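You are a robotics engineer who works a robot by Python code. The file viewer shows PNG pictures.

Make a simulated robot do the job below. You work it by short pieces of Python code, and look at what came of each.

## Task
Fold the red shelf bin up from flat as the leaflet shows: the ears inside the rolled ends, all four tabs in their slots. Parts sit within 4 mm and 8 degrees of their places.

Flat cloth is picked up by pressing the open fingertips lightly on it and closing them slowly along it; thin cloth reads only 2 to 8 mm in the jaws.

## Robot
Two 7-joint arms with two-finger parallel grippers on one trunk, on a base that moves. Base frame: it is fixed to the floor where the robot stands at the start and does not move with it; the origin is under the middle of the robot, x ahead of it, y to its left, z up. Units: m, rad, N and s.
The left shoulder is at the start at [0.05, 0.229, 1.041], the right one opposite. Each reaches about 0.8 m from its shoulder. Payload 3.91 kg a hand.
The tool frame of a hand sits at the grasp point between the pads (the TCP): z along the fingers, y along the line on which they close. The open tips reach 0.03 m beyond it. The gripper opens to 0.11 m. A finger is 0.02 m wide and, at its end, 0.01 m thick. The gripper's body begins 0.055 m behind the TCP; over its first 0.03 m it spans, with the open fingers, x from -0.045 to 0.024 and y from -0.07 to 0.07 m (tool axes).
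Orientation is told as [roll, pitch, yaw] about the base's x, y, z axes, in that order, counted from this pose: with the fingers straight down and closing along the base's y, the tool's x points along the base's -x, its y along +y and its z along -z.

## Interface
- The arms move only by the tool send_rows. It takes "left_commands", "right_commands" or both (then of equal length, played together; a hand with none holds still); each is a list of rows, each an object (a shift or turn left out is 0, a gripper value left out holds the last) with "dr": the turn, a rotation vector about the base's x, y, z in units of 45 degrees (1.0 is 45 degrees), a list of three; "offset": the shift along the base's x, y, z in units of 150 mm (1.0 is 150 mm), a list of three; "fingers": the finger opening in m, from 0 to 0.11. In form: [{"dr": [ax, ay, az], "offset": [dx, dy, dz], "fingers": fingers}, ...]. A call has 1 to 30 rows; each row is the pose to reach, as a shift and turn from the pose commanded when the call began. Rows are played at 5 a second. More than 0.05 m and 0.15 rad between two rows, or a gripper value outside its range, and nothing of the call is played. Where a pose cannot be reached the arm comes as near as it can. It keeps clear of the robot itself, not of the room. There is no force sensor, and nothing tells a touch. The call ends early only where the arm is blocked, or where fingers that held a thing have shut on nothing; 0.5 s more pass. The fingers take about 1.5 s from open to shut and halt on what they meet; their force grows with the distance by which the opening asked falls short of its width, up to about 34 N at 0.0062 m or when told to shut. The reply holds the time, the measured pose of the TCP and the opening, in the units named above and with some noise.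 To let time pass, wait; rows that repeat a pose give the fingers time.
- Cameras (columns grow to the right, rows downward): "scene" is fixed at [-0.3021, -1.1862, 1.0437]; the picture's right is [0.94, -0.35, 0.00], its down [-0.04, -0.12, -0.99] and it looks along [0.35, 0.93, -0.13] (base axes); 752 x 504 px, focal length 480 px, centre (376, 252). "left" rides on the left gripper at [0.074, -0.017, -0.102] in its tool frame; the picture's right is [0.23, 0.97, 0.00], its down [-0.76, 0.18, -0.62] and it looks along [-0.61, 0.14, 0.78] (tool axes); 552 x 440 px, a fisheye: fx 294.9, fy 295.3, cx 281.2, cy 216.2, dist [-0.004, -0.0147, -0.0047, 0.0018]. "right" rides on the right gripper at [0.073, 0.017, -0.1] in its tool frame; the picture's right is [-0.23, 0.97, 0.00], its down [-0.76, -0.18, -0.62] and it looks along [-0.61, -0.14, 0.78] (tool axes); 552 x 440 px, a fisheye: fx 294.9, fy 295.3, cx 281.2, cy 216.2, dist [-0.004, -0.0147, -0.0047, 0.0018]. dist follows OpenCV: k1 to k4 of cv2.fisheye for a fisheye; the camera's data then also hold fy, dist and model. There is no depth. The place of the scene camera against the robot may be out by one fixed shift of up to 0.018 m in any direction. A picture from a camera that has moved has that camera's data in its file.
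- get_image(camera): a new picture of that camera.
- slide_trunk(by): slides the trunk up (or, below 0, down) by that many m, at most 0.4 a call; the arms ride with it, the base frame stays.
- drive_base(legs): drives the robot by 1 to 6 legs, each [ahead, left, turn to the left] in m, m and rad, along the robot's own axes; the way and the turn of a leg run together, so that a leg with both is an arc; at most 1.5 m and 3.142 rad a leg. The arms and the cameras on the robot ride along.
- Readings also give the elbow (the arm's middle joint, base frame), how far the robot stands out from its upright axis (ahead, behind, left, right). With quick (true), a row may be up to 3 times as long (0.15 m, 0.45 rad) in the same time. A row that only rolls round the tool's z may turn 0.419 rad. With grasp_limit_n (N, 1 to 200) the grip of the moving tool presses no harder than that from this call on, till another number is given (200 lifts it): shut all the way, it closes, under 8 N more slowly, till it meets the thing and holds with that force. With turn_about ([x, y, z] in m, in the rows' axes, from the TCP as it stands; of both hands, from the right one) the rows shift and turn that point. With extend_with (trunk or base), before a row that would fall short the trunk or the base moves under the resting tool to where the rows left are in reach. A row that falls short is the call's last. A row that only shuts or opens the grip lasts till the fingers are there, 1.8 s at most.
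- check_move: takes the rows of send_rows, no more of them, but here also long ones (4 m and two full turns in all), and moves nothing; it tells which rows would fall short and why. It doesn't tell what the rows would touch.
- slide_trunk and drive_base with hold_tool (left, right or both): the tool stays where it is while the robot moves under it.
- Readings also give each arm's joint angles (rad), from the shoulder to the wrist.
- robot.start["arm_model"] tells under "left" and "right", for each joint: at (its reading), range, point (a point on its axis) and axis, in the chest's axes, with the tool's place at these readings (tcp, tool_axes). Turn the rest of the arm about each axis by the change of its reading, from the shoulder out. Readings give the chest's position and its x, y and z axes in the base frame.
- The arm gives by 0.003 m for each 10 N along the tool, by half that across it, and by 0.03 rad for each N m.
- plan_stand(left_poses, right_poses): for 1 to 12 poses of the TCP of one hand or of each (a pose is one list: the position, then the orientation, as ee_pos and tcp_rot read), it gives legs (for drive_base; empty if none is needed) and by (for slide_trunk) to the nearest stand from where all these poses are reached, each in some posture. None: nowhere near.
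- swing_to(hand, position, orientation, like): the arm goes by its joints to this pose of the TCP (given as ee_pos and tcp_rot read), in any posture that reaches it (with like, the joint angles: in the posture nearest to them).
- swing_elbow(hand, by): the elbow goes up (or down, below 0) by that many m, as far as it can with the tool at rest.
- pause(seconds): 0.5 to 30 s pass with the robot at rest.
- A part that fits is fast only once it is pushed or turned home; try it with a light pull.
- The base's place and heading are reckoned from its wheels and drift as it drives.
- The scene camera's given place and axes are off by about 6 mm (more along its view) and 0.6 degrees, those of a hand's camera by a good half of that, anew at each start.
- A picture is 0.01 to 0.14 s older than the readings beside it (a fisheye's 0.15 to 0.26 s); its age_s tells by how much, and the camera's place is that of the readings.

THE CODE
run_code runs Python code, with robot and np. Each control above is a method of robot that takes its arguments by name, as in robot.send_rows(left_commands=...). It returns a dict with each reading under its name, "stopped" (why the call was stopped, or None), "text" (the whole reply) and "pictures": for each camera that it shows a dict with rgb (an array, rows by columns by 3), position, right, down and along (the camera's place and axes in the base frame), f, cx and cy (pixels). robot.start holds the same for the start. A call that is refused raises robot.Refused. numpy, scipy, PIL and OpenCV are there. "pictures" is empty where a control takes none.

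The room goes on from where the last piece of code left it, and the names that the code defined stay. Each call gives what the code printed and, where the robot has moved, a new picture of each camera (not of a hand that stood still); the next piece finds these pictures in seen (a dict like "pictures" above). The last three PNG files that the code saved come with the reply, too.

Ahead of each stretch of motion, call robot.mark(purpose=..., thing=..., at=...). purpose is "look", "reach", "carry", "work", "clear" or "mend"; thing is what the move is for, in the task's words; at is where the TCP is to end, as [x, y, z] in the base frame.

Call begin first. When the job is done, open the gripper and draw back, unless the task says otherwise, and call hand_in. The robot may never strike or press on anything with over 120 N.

Request:
begin()

```text
The code runs in /workdir/runs/start0.
t: 0.0
left_ee_pos: [0.4925, 0.053, 1.0832]
left_tcp_rot: [-0.001, 0.0, 0.001]
left_grip_width: 0.1098
left_joint angles: [1.953, 0.232, -1.4, 1.176, -1.309, 1.943, -2.117]
left_elbow: [0.3313, 0.2815, 1.1606]
right_ee_pos: [0.3127, -0.2726, 1.0945]
right_tcp_rot: [0.0, -0.001, 0.001]
right_grip_width: 0.1102
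right_joint angles: [-0.086, 2.258, 0.63, 2.004, -0.74, 1.655, -2.412]
right_elbow: [0.0847, -0.4622, 1.2443]
trunk travel left (down, up): [-0.261, 0.242]
robot x, y, heading: [0.0029, -0.0028, -0.001]
stands out: [0.54, 0.295, 0.349, 0.536]
chest position: [-0.0001, 0.001, 1.0417]
chest axes: [[1.0, 0.0, 0.0], [0.0, 1.0, 0.0], [0.0, 0.0, 1.0]]
at 0 s; pictures: scene, right, left
```

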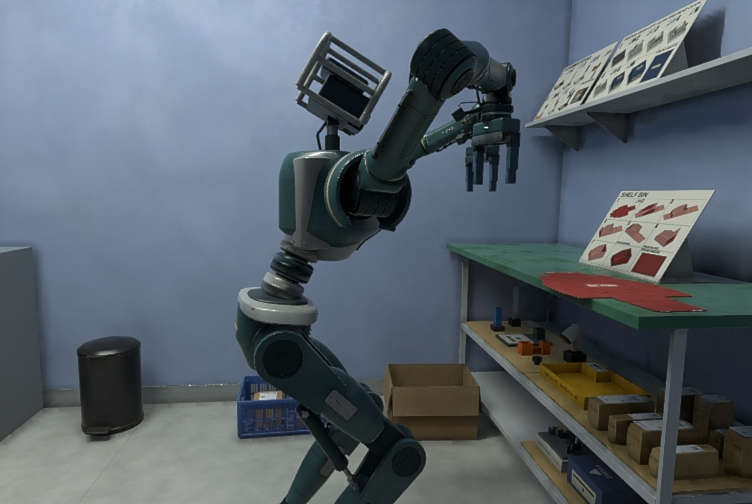

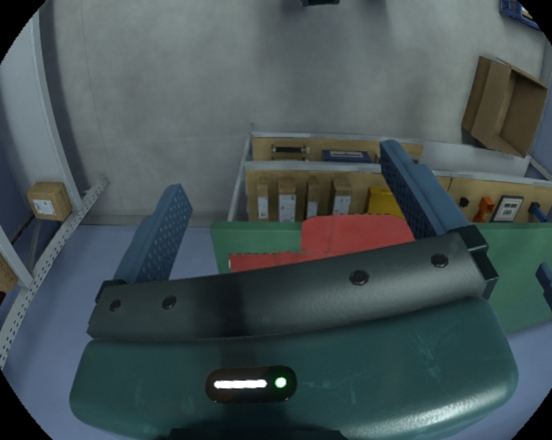

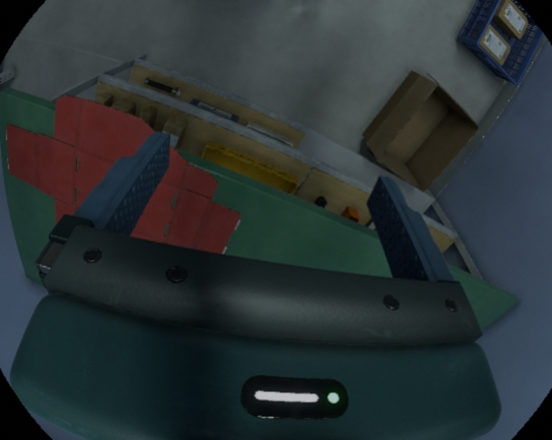

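```python
import os, json
from PIL import Image
S=robot.start
print(S.keys())
for k,v in S.items():
    if k not in('pictures',): print(k, v)
for c,p in S['pictures'].items():
    print(c,{k:v for k,v in p.items() if k!='rgb'})
print(os.getcwd(), os.listdir('.'))
im=Image.fromarray(S['pictures']['scene']['rgb'])
im.crop((520,170,752,350)).resize((1392,1080),Image.LANCZOS).save('a.png')
im.crop((500,0,752,150)).resize((1260,750),Image.LANCZOS).save('b.png')
```

```text
dict_keys(['stopped', 'text', 't', 'left_ee_pos', 'left_tcp_rot', 'left_grip_width', 'left_joint angles', 'left_elbow', 'right_ee_pos', 'right_tcp_rot', 'right_grip_width', 'right_joint angles', 'right_elbow', 'trunk travel left (down, up)', 'robot x, y, heading', 'stands out', 'chest position', 'chest axes', 'pictures', 'arm_model'])
stopped None
text t: 0.0
left_ee_pos: [0.4925, 0.053, 1.0832]
left_tcp_rot: [-0.001, 0.0, 0.001]
left_grip_width: 0.1098
left_joint angles: [1.953, 0.232, -1.4, 1.176, -1.309, 1.943, -2.117]
left_elbow: [0.3313, 0.2815, 1.1606]
right_ee_pos: [0.3127, -0.2726, 1.0945]
right_tcp_rot: [0.0, -0.001, 0.001]
right_grip_width: 0.1102
right_joint angles: [-0.086, 2.258, 0.63, 2.004, -0.74, 1.655, -2.412]
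right_elbow: [0.0847, -0.4622, 1.2443]
trunk travel left (down, up): [-0.261, 0.242]
robot x, y, heading: [0.0029, -0.0028, -0.001]
stands out: [0.54, 0.295, 0.349, 0.536]
chest position: [-0.0001, 0.001, 1.0417]
chest axes: [[1.0, 0.0, 0.0], [0.0, 1.0, 0.0], [0.0, 0.0, 1.0]]
t 0.0
left_ee_pos [0.4925, 0.053, 1.0832]
left_tcp_rot [-0.001, 0.0, 0.001]
left_grip_width 0.1098
left_joint angles [1.953, 0.232, -1.4, 1.176, -1.309, 1.943, -2.117]
left_elbow [0.3313, 0.2815, 1.1606]
right_ee_pos [0.3127, -0.2726, 1.0945]
right_tcp_rot [0.0, -0.001, 0.001]
right_grip_width 0.1102
right_joint angles [-0.086, 2.258, 0.63, 2.004, -0.74, 1.655, -2.412]
right_elbow [0.0847, -0.4622, 1.2443]
trunk travel left (down, up) [-0.261, 0.242]
robot x, y, heading [0.0029, -0.0028, -0.001]
stands out [0.54, 0.295, 0.349, 0.536]
chest position [-0.0001, 0.001, 1.0417]
chest axes [[1.0, 0.0, 0.0], [0.0, 1.0, 0.0], [0.0, 0.0, 1.0]]
arm_model {'left': {'at': [1.95285, 0.23248, -1.39993, 1.17548, -1.30847, 1.94273, -2.11656], 'range': [[-1.15192, 2.96706], [-0.40143, 2.56563], [-2.56563, 2.56563], [0.03491, 2.51327], [-2.86234, 2.86234], [-2.00713, 2.00713], [-3.00197, 3.00197]], 'point': [[0.05, 0.1646, 0.0], [0.05, 0.229, 0.0], [0.134, 0.2504, 0.0337], [0.3328, 0.2812, 0.1173], [0.3948, 0.2164, 0.1571], [0.4934, 0.054, 0.2312], [0.4934, 0.054, 0.1762]], 'axis': [[0.0, -1.0, 0.0], [-0.3729, 0.0, 0.9279], [-0.9029, -0.2304, -0.3629], [0.4038, -0.1655, -0.8998], [-0.4836, 0.7963, -0.3635], [0.8547, 0.5191, 0.0], [0.0, 0.0, 1.0]], 'slides': [False, False, False, False, False, False, False], 'tcp': [0.4935, 0.054, 0.0412], 'tool_axes': [[-1.0, 0.0, 0.0], [0.0, 1.0, 0.0], [0.0, 0.0, -1.0]]}, 'right': {'at': [-0.08517, 2.25811, 0.63024, 2.00364, -0.74054, 1.65544, -2.41274], 'range': [[-1.15192, 2.96706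], [-0.40143, 2.56563], [-2.56563, 2.56563], [0.03491, 2.51327], [-2.86234, 2.86234], [-2.00713, 2.00713], [-3.00197, 3.00197]], 'point': [[0.05, -0.1646, 0.0], [0.05, -0.229, 0.0], [0.055, -0.3009, 0.0588], [0.0836, -0.4611, 0.2037], [0.163, -0.4083, 0.2265], [0.3146, -0.2729, 0.2437], [0.3146, -0.2729, 0.1887]], 'axis': [[0.0, -1.0, 0.0], [-0.9964, 0.0, 0.085], [0.0539, -0.773, 0.6321], [-0.5342, 0.5125, 0.6723], [0.7432, 0.6637, 0.0845], [-0.6661, 0.7459, 0.0001], [0.0, 0.0001, -1.0]], 'slides': [False, False, False, False, False, False, False], 'tcp': [0.3146, -0.2729, 0.0537], 'tool_axes': [[-1.0, -0.0001, 0.0], [-0.0001, 1.0, 0.0001], [0.0, 0.0001, -1.0]]}}
scene {'position': array([-0.3021, -1.1862,  1.0437]), 'right': array([ 0.9358, -0.3526,  0.    ]), 'down': array([-0.045 , -0.1195, -0.9918]), 'along': array([ 0.3497,  0.9281, -0.1277]), 'f': 480.5, 'cx': 376.0, 'cy': 252.0, 'age_s': 0.043}
right {'position': array([ 0.2403, -0.2549,  1.1953]), 'right': array([2.266e-01, 9.740e-01, 3.000e-04]), 'down': array([ 0.7613, -0.1773,  0.6237]), 'along': array([ 0.6075, -0.1412, -0.7817]), 'f': 294.9, 'cx': 281.2, 'cy': 216.2, 'fy': 295.3, 'dist': array([-0.004 , -0.0147, -0.0047,  0.0018]), 'model': 'fisheye', 'age_s': 0.216}
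left {'position': array([0.4198, 0.0355, 1.1851]), 'right': array([-0.2272,  0.9738,  0.0011]), 'down': array([0.7625, 0.1772, 0.6222]), 'along': array([ 0.6057,  0.1422, -0.7828]), 'f': 294.9, 'cx': 281.2, 'cy': 216.2, 'fy': 295.3, 'dist': array([-0.004 , -0.0147, -0.0047,  0.0018]), 'model': 'fisheye', 'age_s': 0.198}
/workdir/runs/start0 ['now.json', '.link', '.new', '.mark', '.shown', 'printed.txt', 'pics']
at 0 s; pictures: a.png, b.png
```

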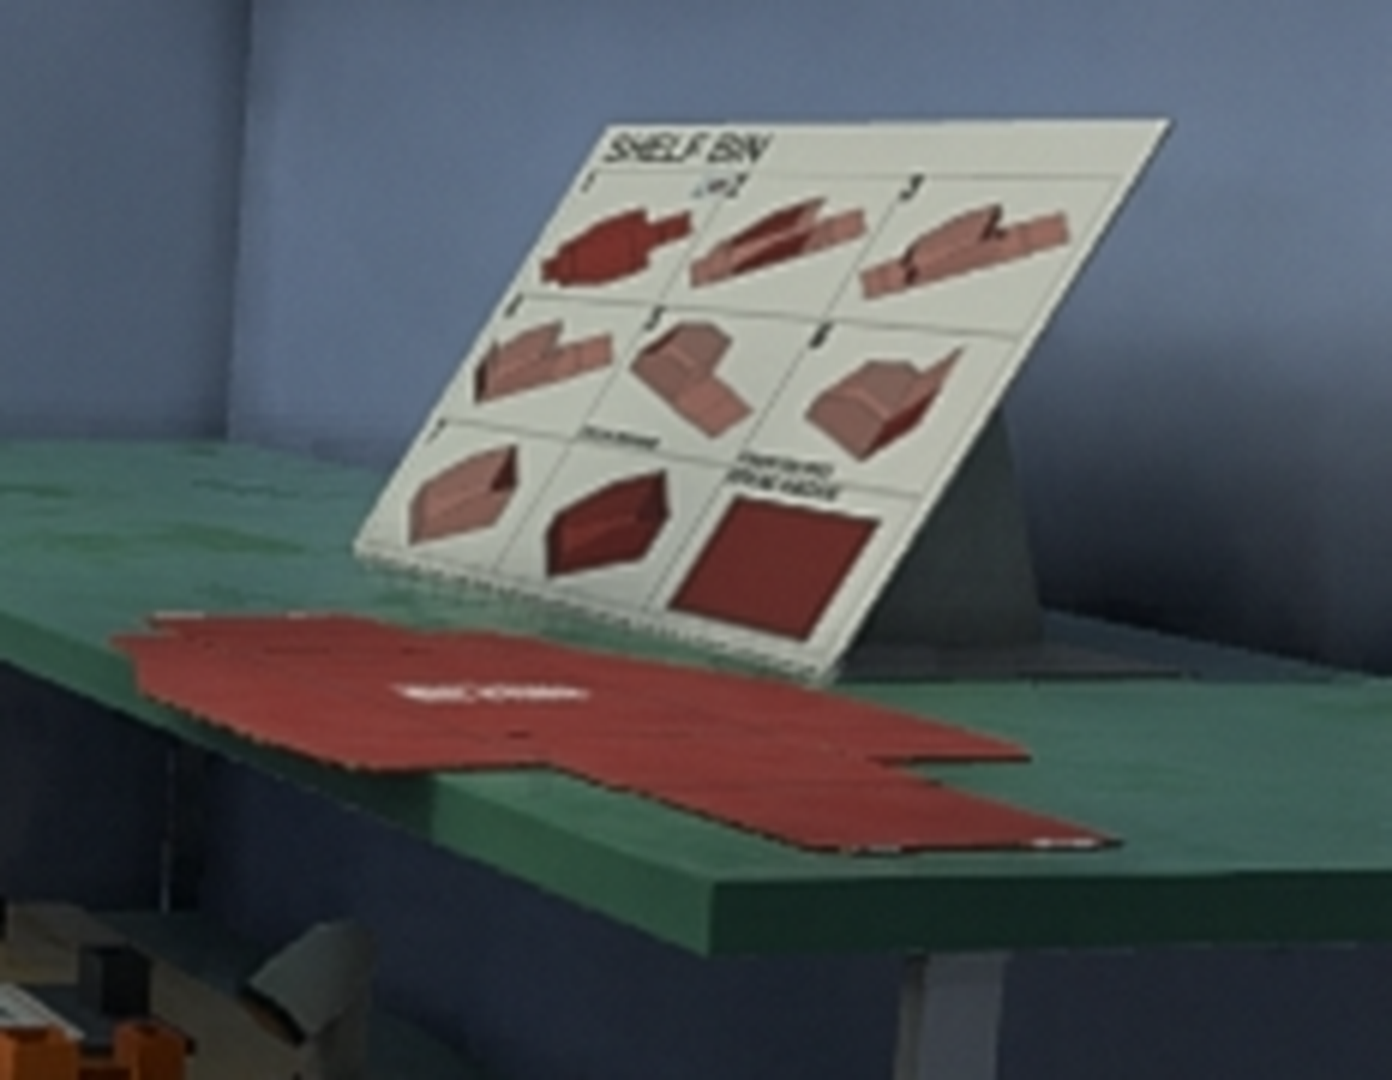

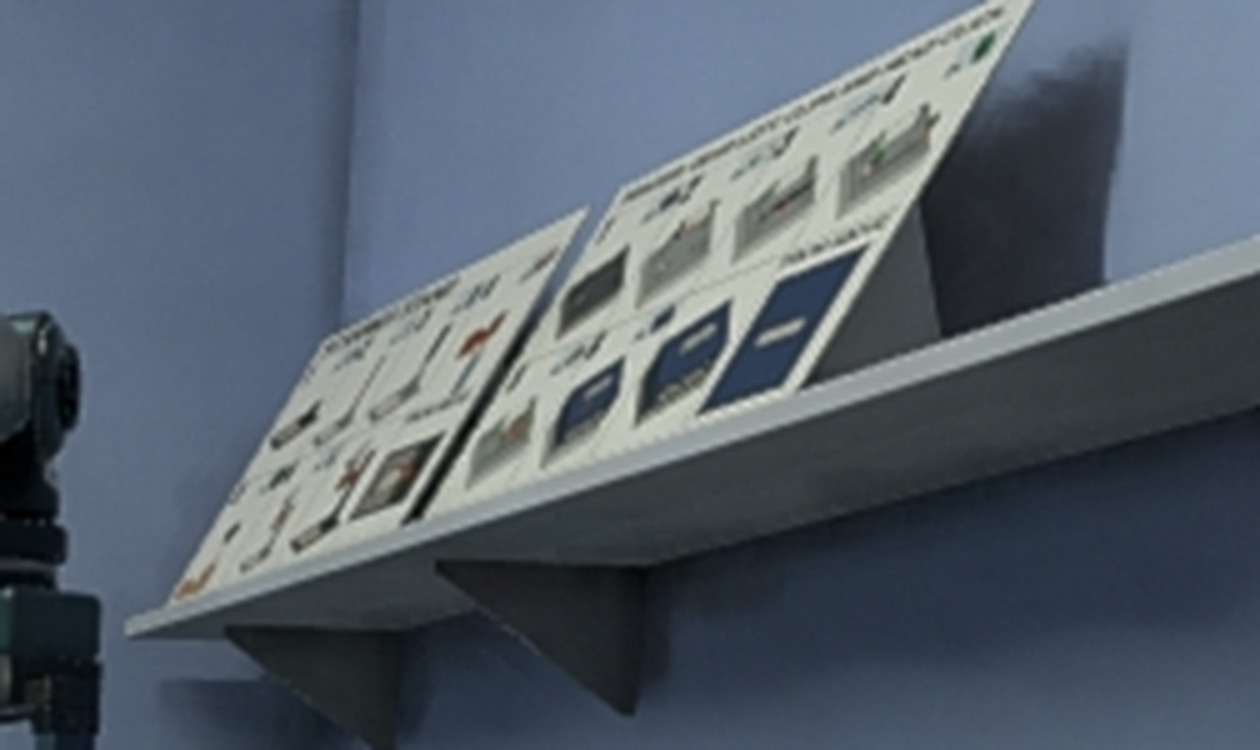

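```python
import cv2
from scipy.spatial.transform import Rotation as Rot
from scipy.optimize import least_squares
np.set_printoptions(precision=4,suppress=True,linewidth=160)
def camR(p): return np.stack([p['right'],p['down'],p['along']],1)
def proj(p,X):
    X=np.asarray(X,float); sh=X.shape[:-1]
    Xc=(X.reshape(-1,3)-p['position'])@camR(p)
    if p.get('model')=='fisheye':
        r=np.hypot(Xc[:,0],Xc[:,1]); th=np.arctan2(r,Xc[:,2]); k=p['dist']
        thd=th*(1+k[0]*th**2+k[1]*th**4+k[2]*th**6+k[3]*th**8)
        thd=np.where(th>1.5,10,thd)
        s=thd/np.maximum(r,1e-9)
        uv=np.stack([p['f']*Xc[:,0]*s+p['cx'],p['fy']*Xc[:,1]*s+p['cy']],1)
    else:
        uv=np.stack([p['f']*Xc[:,0]/Xc[:,2]+p['cx'],p['f']*Xc[:,1]/Xc[:,2]+p['cy']],1)
    return uv.reshape(sh+(2,))
def ray(p,uv):
    u,v=uv
    if p.get('model')=='fisheye':
        x=(u-p['cx'])/p['f']; y=(v-p['cy'])/p['fy']; thd=np.hypot(x,y); th=thd;k=p['dist']
        for i in range(30):
            th=thd/(1+k[0]*th**2+k[1]*th**4+k[2]*th**6+k[3]*th**8)
        d=np.array([x/max(thd,1e-9)*np.sin(th),y/max(thd,1e-9)*np.sin(th),np.cos(th)])
    else:
        d=np.array([(u-p['cx'])/p['f'],(v-p['cy'])/p['f'],1.]); d/=np.linalg.norm(d)
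    d=camR(p)@d
    return d/np.linalg.norm(d)
def onz(p,uv,z):
    d=ray(p,uv); return p['position']+d*(z-p['position'][2])/d[2]
def tri(obs):
    A=np.zeros((3,3));b=np.zeros(3)
    for p,uv in obs:
        d=ray(p,uv);M=np.eye(3)-np.outer(d,d);A+=M;b+=M@p['position']
    X=np.linalg.solve(A,b)
    return X,[np.round(proj(p,X)-uv,1) for p,uv in obs]
def crop(p,box,s,name,grid=True,step=20):
    im=Image.fromarray(p['rgb'] if isinstance(p,dict) else p).crop(box)
    im=im.resize((int(im.width*s),int(im.height*s)),Image.BICUBIC)
    a=np.array(im)
    if grid:
        for u in range((box[0]//step+1)*step,box[2],step):
            x=int((u-box[0]+.5)*s); cv2.line(a,(x,0),(x,10),(255,255,0),1); cv2.putText(a,str(u),(x-12,22),0,.4,(255,255,0),1)
            for v in range((box[1]//step+1)*step,box[3],step):
                cv2.circle(a,(x,int((v-box[1]+.5)*s)),1,(255,255,0),-1)
        for v in range((box[1]//step+1)*step,box[3],step):
            y=int((v-box[1]+.5)*s); cv2.line(a,(0,y),(10,y),(255,255,0),1); cv2.putText(a,str(v),(12,y+4),0,.4,(255,255,0),1)
    Image.fromarray(a).save(name)
P0=S['pictures']
crop(P0['left'],(0,60,280,280),5,'a.png')
crop(P0['right'],(190,180,450,300),5,'b.png')
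crop(P0['scene'],(520,230,752,350),6,'c.png')
```

```text
at 0 s; pictures: a.png, b.png, c.png
```

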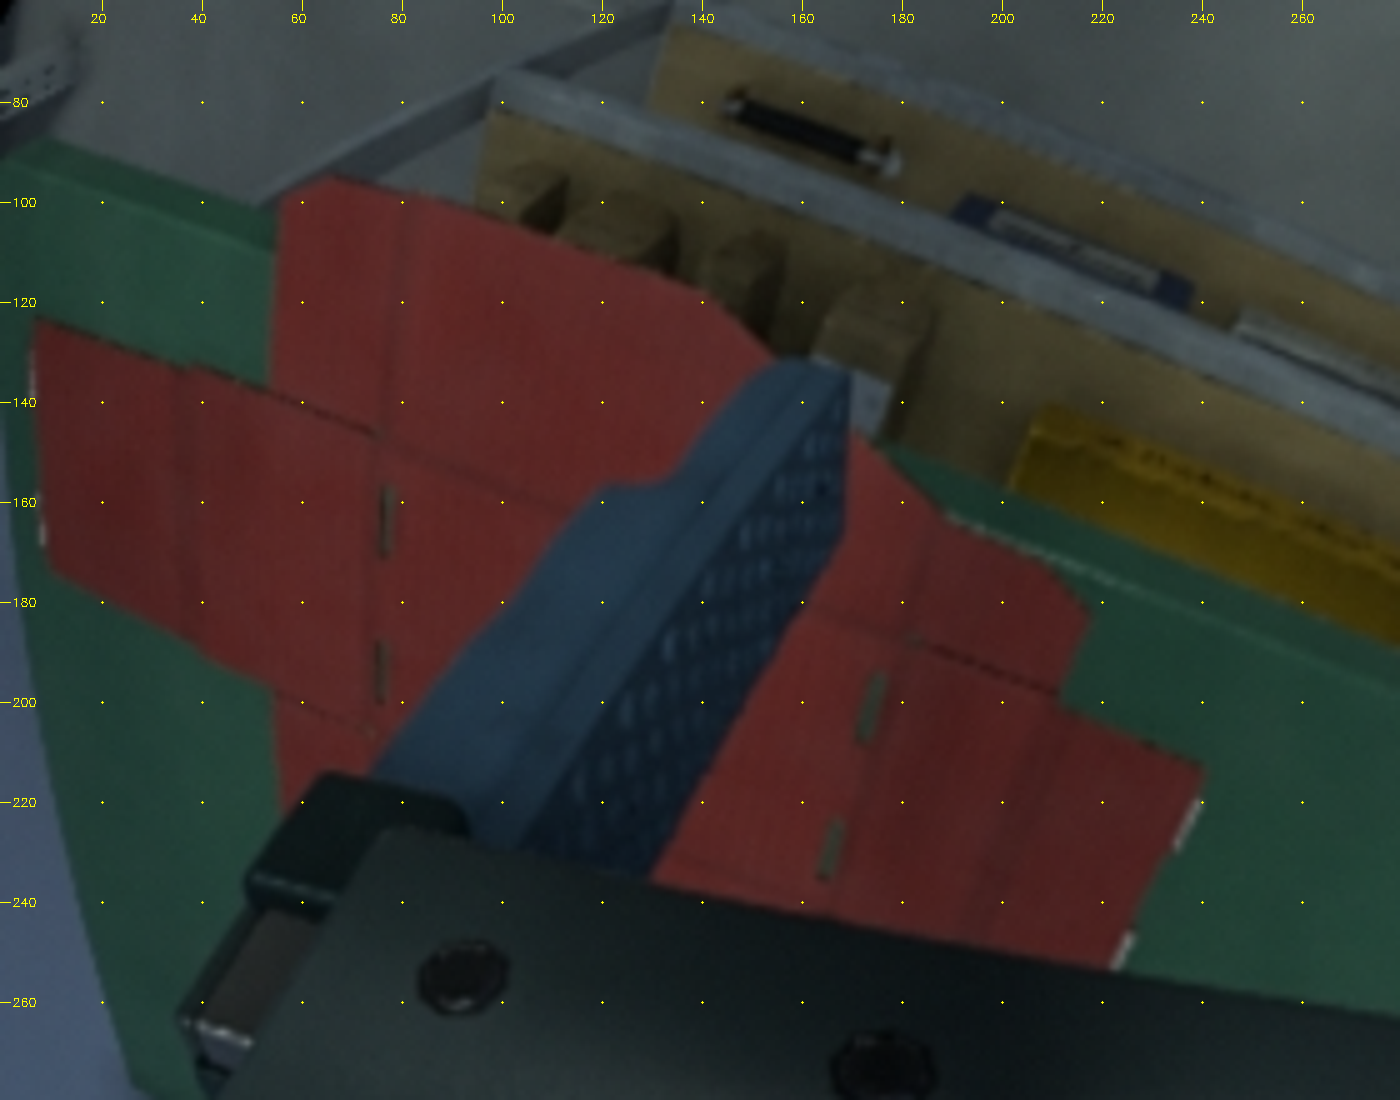

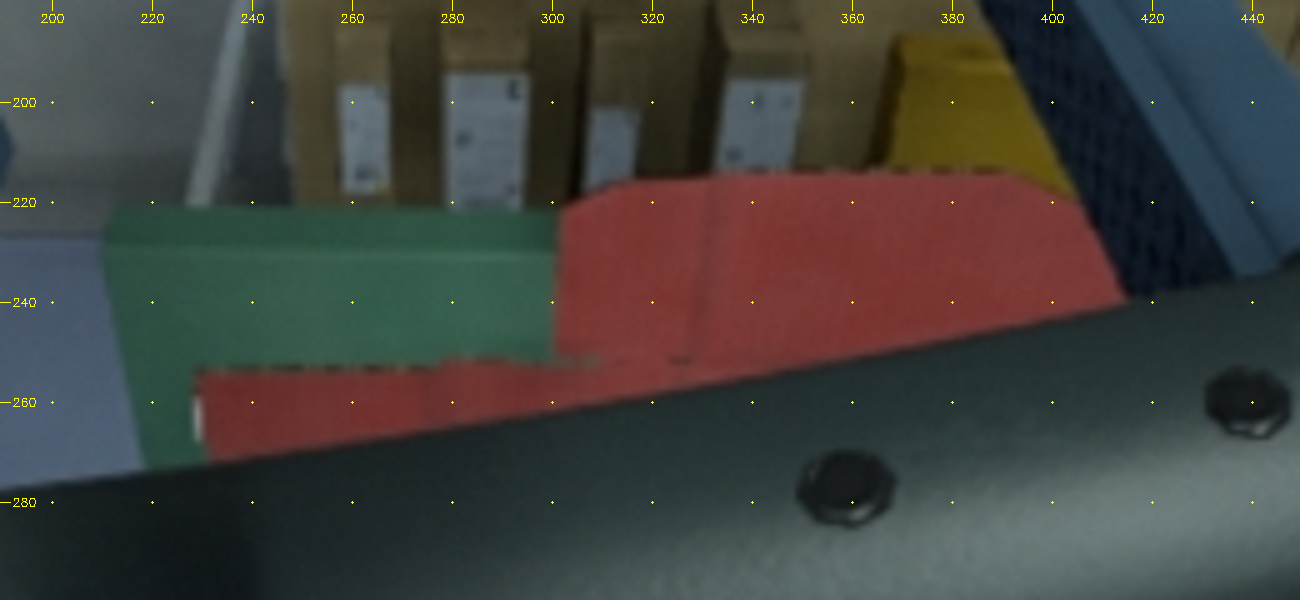

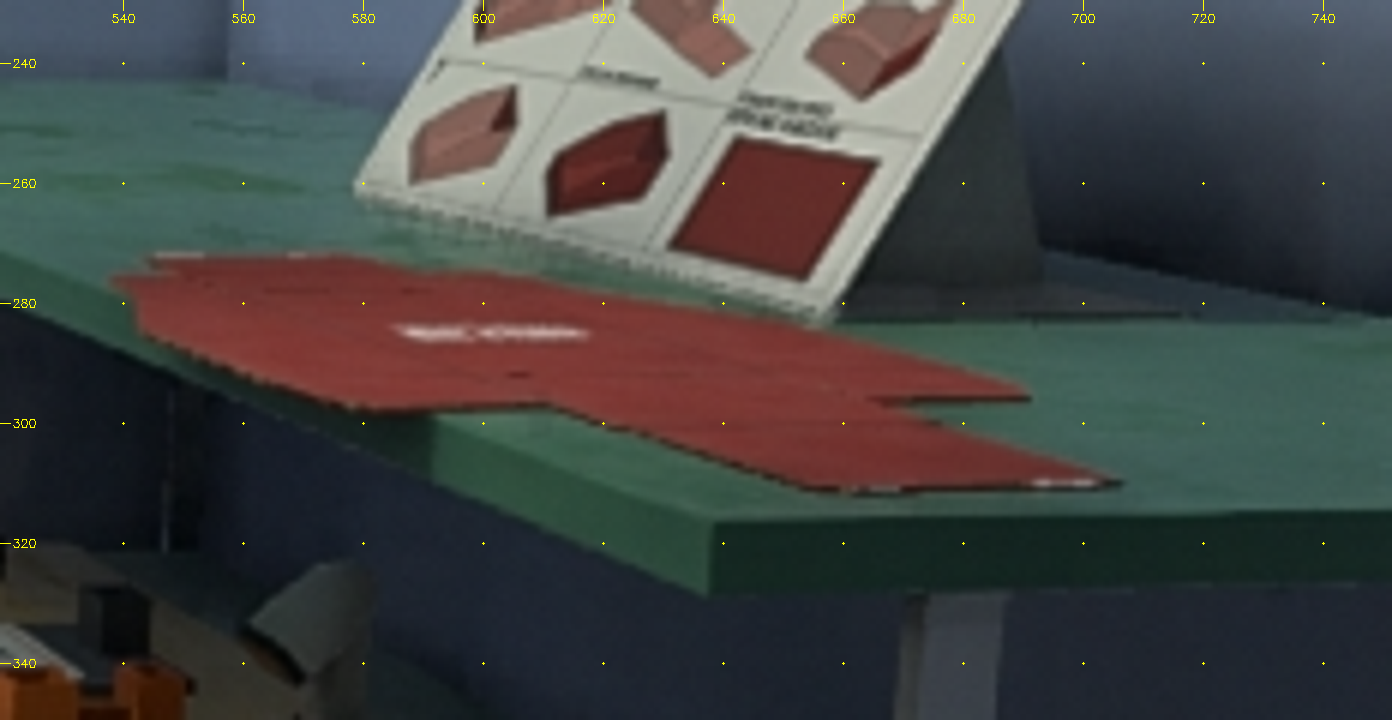

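```python
L,R,C=P0['left'],P0['right'],P0['scene']
print(tri([(L,(6.5,123)),(R,(229,253.5)),(C,(655,310.5))]))
print(tri([(L,(53.5,137.5)),(R,(300.3,251)),(C,(611,296.5))]))
print(tri([(L,(56,100)),(R,(301.5,221.5))]))
print(tri([(R,(210.5,229.5)),(C,(638,316.5))]))
print(tri([(L,(240.5,213)),(C,(544,273))]))
def topdown(p,z,x0,x1,y0,y1,res=0.001,name=None,grid=0.05):
    xs=np.arange(x1,x0,-res); ys=np.arange(y1,y0,-res)
    X=np.stack(np.meshgrid(xs,ys,indexing='ij')+[np.full((len(xs),len(ys)),z)],-1) if False else np.stack([*np.meshgrid(xs,ys,indexing='ij'),np.full((len(xs),len(ys)),z)],-1)
    uv=proj(p,X).astype(np.float32)
    a=cv2.remap(p['rgb'],uv[...,0],uv[...,1],cv2.INTER_CUBIC)
    if grid:
        for x in np.arange(np.ceil(x0/grid)*grid,x1,grid):
            r=int(round((x1-x)/res)); cv2.putText(a,'%.2f'%x,(0,r+4),0,.4,(255,255,0),1)
            for y in np.arange(np.ceil(y0/grid)*grid,y1,grid):
                cv2.circle(a,(int(round((y1-y)/res)),r),1,(255,255,0),-1)
        for y in np.arange(np.ceil(y0/grid)*grid,y1,grid):
            cv2.putText(a,'%.2f'%y,(int(round((y1-y)/res))-15,12),0,.4,(255,255,0),1)
    if name: Image.fromarray(a).save(name)
    return a
```

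```text
(array([ 0.6177, -0.4534,  0.7928]), [array([ 3. , -0.6]), array([-2.5, -1. ]), array([ 1. , -2.8])])
(array([ 0.6405, -0.3149,  0.7928]), [array([ 3.1, -0.5]), array([-2.5, -1.5]), array([ 1. , -2.5])])
(array([ 0.5641, -0.2946,  0.8058]), [array([ 0.6, -0.8]), array([-0.2,  0.9])])
(array([ 0.5577, -0.4643,  0.7837]), [array([ 0.5, -1.6]), array([ 1.3, -0.9])])
(array([0.7362, 0.0396, 0.783 ]), [array([ 1.2, -1.5]), array([ 1. , -0.5])])
at 0 s; pictures: none, as the robot has not moved
```

```python
topdown(L,0.793,0.45,1.05,-0.6,0.25,0.0007,'a.png');topdown(C,0.787,0.45,1.25,-0.6,0.45,0.001,'b.png')
for uv in [(578,261),(657,284),(717,281),(448,245),(560,243)]: print(uv,onz(C,uv,0.787))
src=np.float32([[620.5,190.5],[715,189.5],[657,282],[578.5,260]]);dst=np.float32([[0,0],[1100,0],[1100,800],[0,800]])
ims=[robot.get_image(camera='scene')['pictures']['scene']['rgb'].astype(np.float32) for i in range(8)]
m=np.mean(ims,0)
Image.fromarray(np.clip(cv2.warpPerspective(m,cv2.getPerspectiveTransform(src,dst),(1100,800),flags=cv2.INTER_CUBIC),0,255).astype(np.uint8)).save('c.png')
```

```text
(578, 261) [1.0005 0.1785 0.787 ]
(657, 284) [ 0.8823 -0.2403  0.787 ]
(717, 281) [ 1.0817 -0.2683  0.787 ]
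(448, 245) [0.8099 0.8017 0.787 ]
(560, 243) [1.3655 0.6847 0.787 ]
at 0 s; pictures: a.png, b.png, c.png
```

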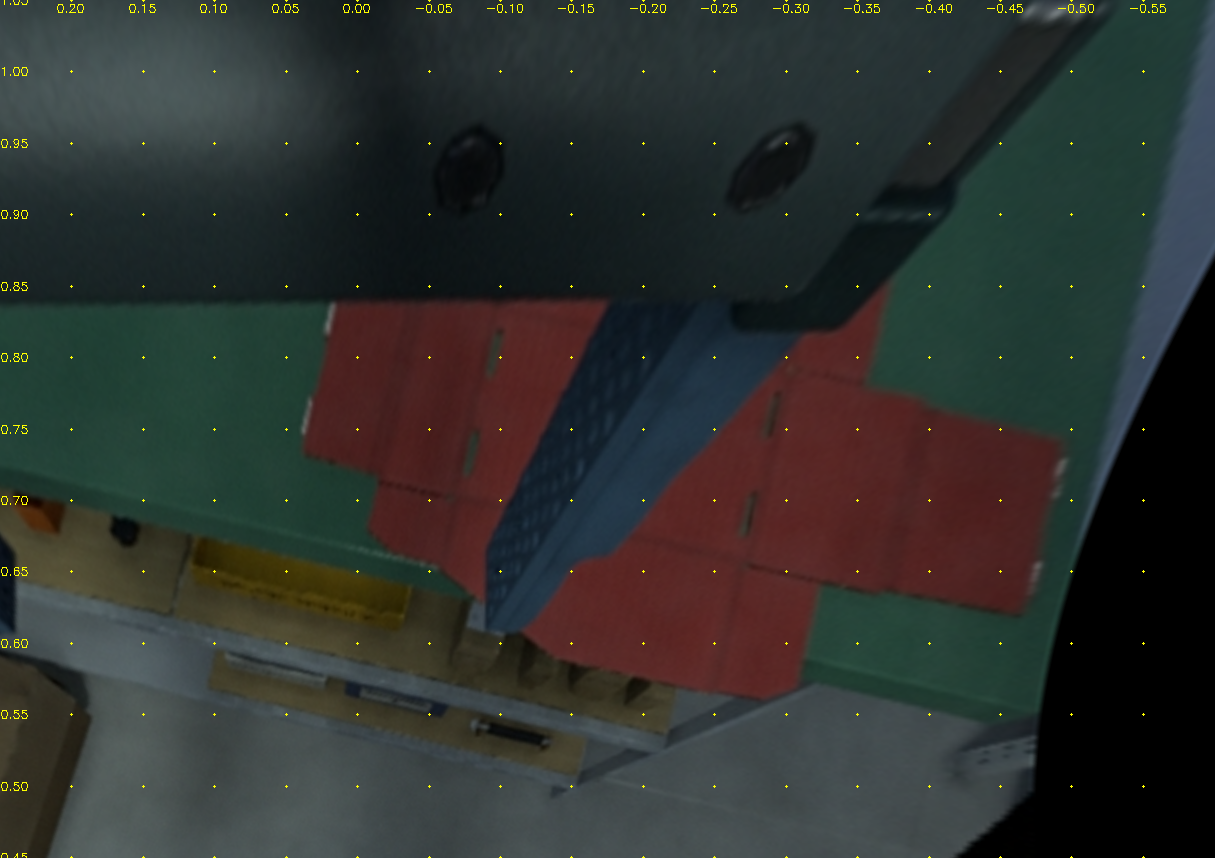

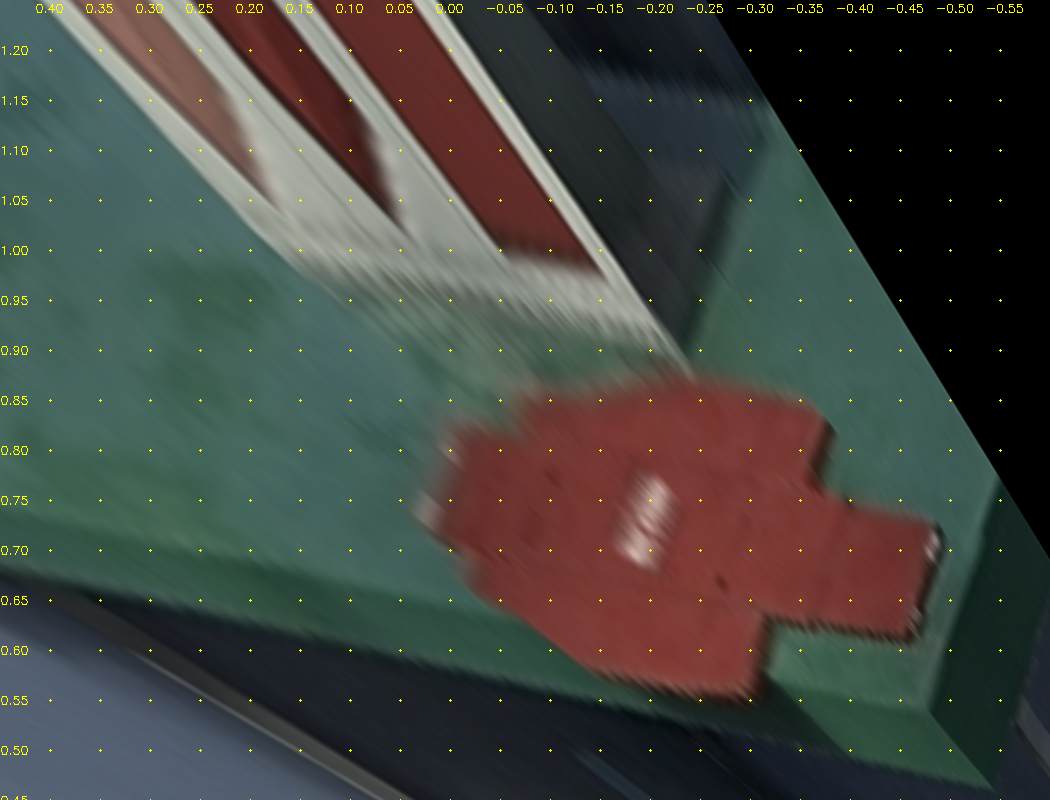

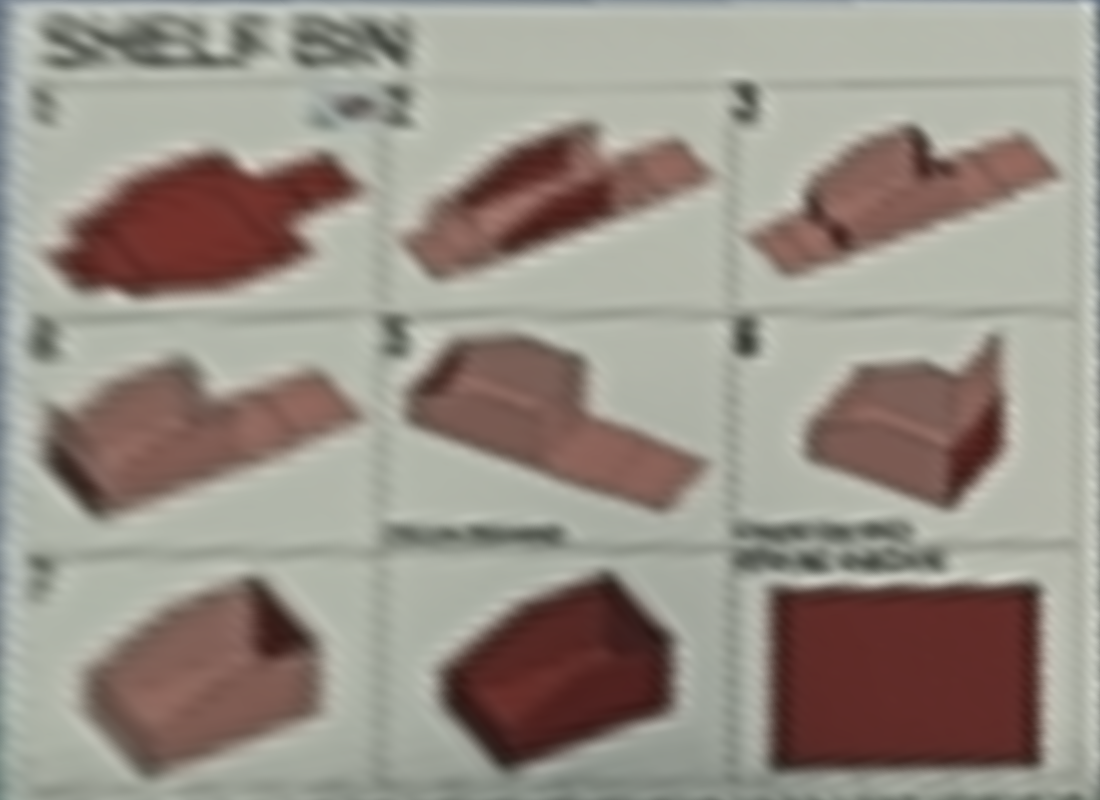

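```python
for uv in [(302,5),(340,3)]:
    print(onz(R,uv,0.0),onz(R,uv,0.15))
e=[onz(R,uv,0.79) for uv in [(211,229.5),(250,229.7),(299,229.8)]]+[onz(L,uv,0.79) for uv in [(10,94),(50,109),(200,166),(240,182),(278,197)]]
e=np.array(e);print(e); print(np.degrees(np.arctan(np.polyfit(e[3:,1],e[3:,0],1)[0])),np.degrees(np.arctan(np.polyfit(e[:3,1],e[:3,0],1)[0])))
print(robot.plan_stand(right_poses=[[0.9,-0.28,0.82,0,0,-0.235],[0.58,-0.2,0.82,0,0,-0.235]],left_poses=[[0.76,-0.12,0.82,0,0,-0.235]]))
print(robot.plan_stand(right_poses=[[1.0,-0.28,0.82,0,0,-0.235]],left_poses=[[0.96,-0.12,0.82,0,0,-0.235]]))
print([m for m in dir(robot) if not m.startswith('_')])
crop(C,(400,20,560,200),6,'a.png')
crop(C,(200,230,500,504),4,'b.png')
```

```text
[ 0.2025 -0.1658  0.    ] [ 0.2073 -0.177   0.15  ]
[ 0.2172 -0.0211  0.    ] [ 0.2201 -0.0505  0.15  ]
[[ 0.5564 -0.4626  0.79  ]
 [ 0.5731 -0.391   0.79  ]
 [ 0.5936 -0.3036  0.79  ]
 [ 0.5592 -0.4436  0.79  ]
 [ 0.5886 -0.3268  0.79  ]
 [ 0.6571 -0.0385  0.79  ]
 [ 0.673   0.0281  0.79  ]
 [ 0.6878  0.0931  0.79  ]]
13.45932520562815 13.16140507638352
{'stopped': None, 'text': 'legs: [[0.375, -0.075, 0.0]]\nby: 0.1', 'legs': [[0.375, -0.075, 0.0]], 'by': 0.1, 'pictures': {}}
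{'stopped': None, 'text': 'legs: None\nby: None', 'legs': None, 'by': None, 'pictures': {}}
['Refused', 'start']
at 0 s; pictures: scene, a.png, b.png
```

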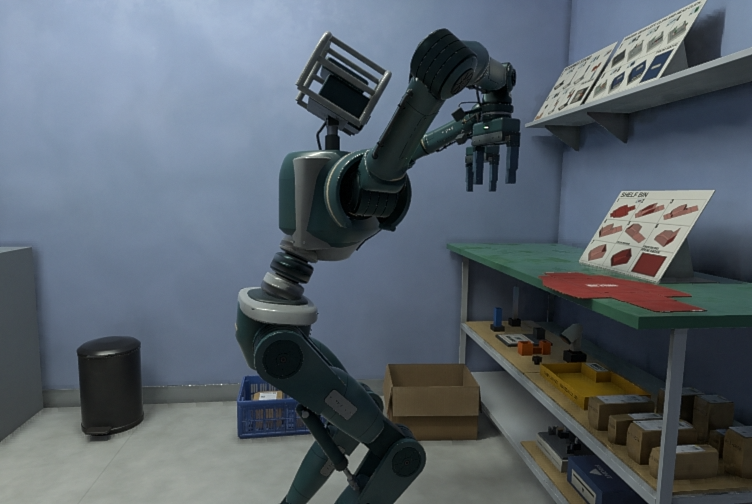

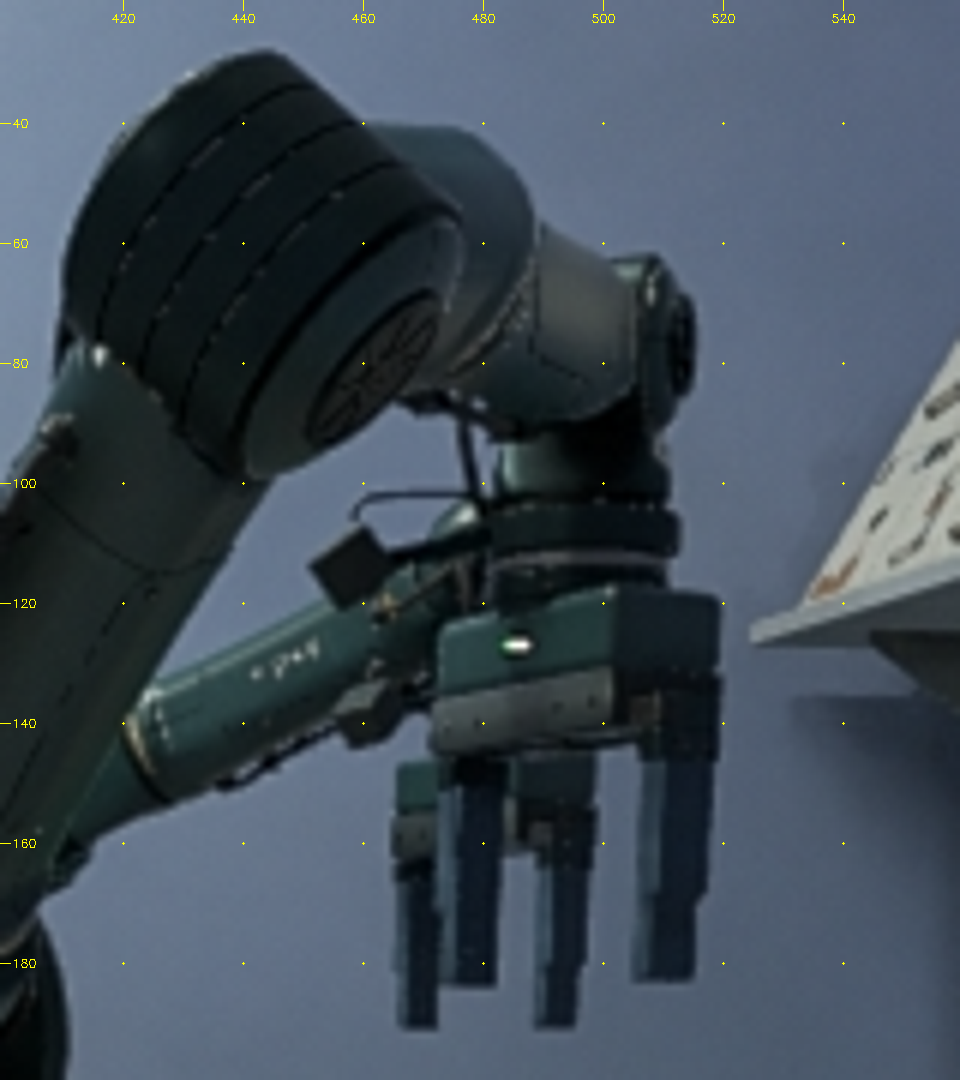

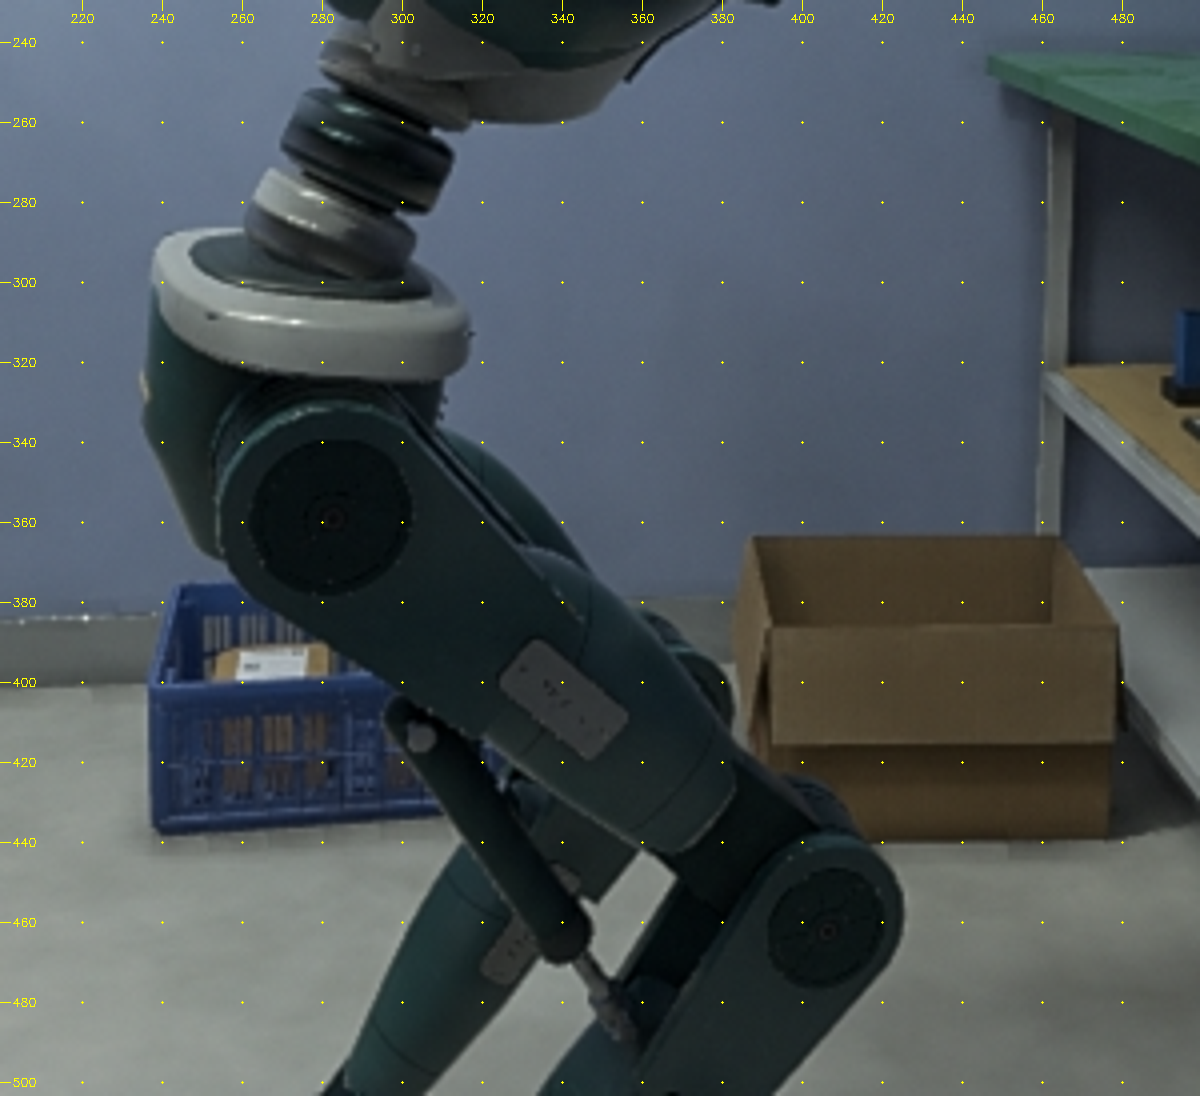

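```python
h=-0.233
D=np.array([0.298,-0.078])-np.array([0.003,-0.003])
M=np.array([[np.sin(h)/h,-(1-np.cos(h))/h],[(1-np.cos(h))/h,np.sin(h)/h]])
al=np.linalg.solve(M,D);print(al)
robot.mark(purpose='reach',thing='red shelf bin blank',at=[0.79,-0.14,1.083])
r=robot.drive_base(legs=[[float(al[0]),float(al[1]),h]]);print(r['text'])
def shot(c,n=1):
    ps=[robot.get_image(camera=c)['pictures'][c] for i in range(n)]
    p=dict(ps[-1])
    if n>1:
        p['rgb']=np.round(np.mean([q['rgb'].astype(float) for q in ps],0)).astype(np.uint8)
        for k in ('position','right','down','along'): p[k]=np.mean([q[k] for q in ps],0)
    return p
P1={c:shot(c,4) for c in ('scene','left','right')}
r1=r
```

```text
[ 0.3024 -0.0403]
t: 2.4
left_ee_pos: [0.7972, -0.1306, 1.0822]
left_tcp_rot: [0.0, 0.0, -0.22]
left_grip_width: 0.1098
left_joint angles: [1.953, 0.232, -1.4, 1.176, -1.309, 1.943, -2.117]
left_elbow: [0.6894, 0.1264, 1.1566]
right_ee_pos: [0.5514, -0.4098, 1.0939]
right_tcp_rot: [0.001, 0.002, -0.219]
right_grip_width: 0.1102
right_joint angles: [-0.086, 2.258, 0.63, 2.004, -0.74, 1.655, -2.412]
right_elbow: [0.2863, -0.5473, 1.2446]
trunk travel left (down, up): [-0.261, 0.242]
robot x, y, heading: [0.3027, -0.0794, -0.219]
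stands out: [0.54, 0.295, 0.349, 0.536]
chest position: [0.3042, -0.0766, 1.0402]
chest axes: [[0.976, -0.2176, -0.0003], [0.2176, 0.976, 0.0001], [0.0003, -0.0002, 1.0]]
at 2 s; pictures: scene, right, left
```

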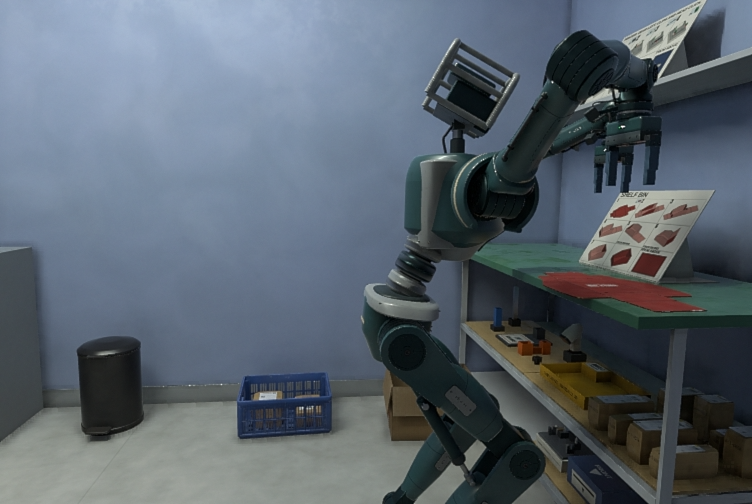

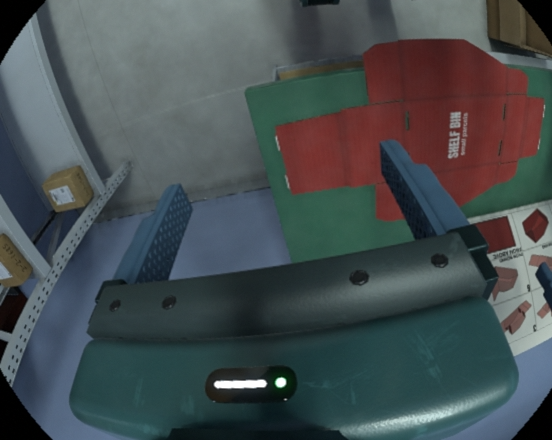

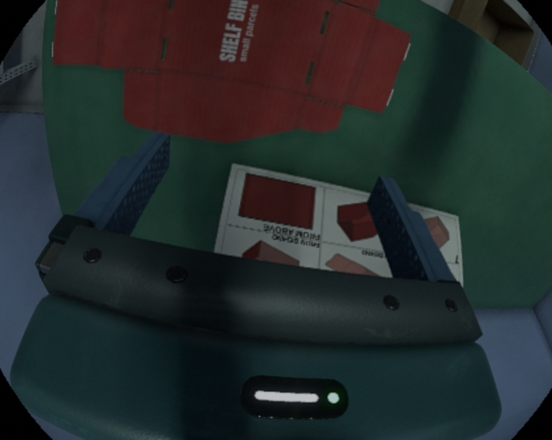

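```python
def gain(p,g=1.6):
    q=dict(p);q['rgb']=np.clip(p['rgb'].astype(float)*g,0,255).astype(np.uint8);return q
topdown(gain(P1['left'],2),0.793,0.52,1.0,-0.55,0.1,0.0005,'a.png');topdown(gain(P1['right']),0.793,0.52,1.0,-0.55,0.1,0.0005,'b.png')
Image.fromarray(gain(P1['left'],1.8)['rgb']).crop((200,150,480,300)).resize((1400,750),Image.BICUBIC).rotate(180).save('c.png')
```

```text
at 2 s; pictures: a.png, b.png, c.png
```

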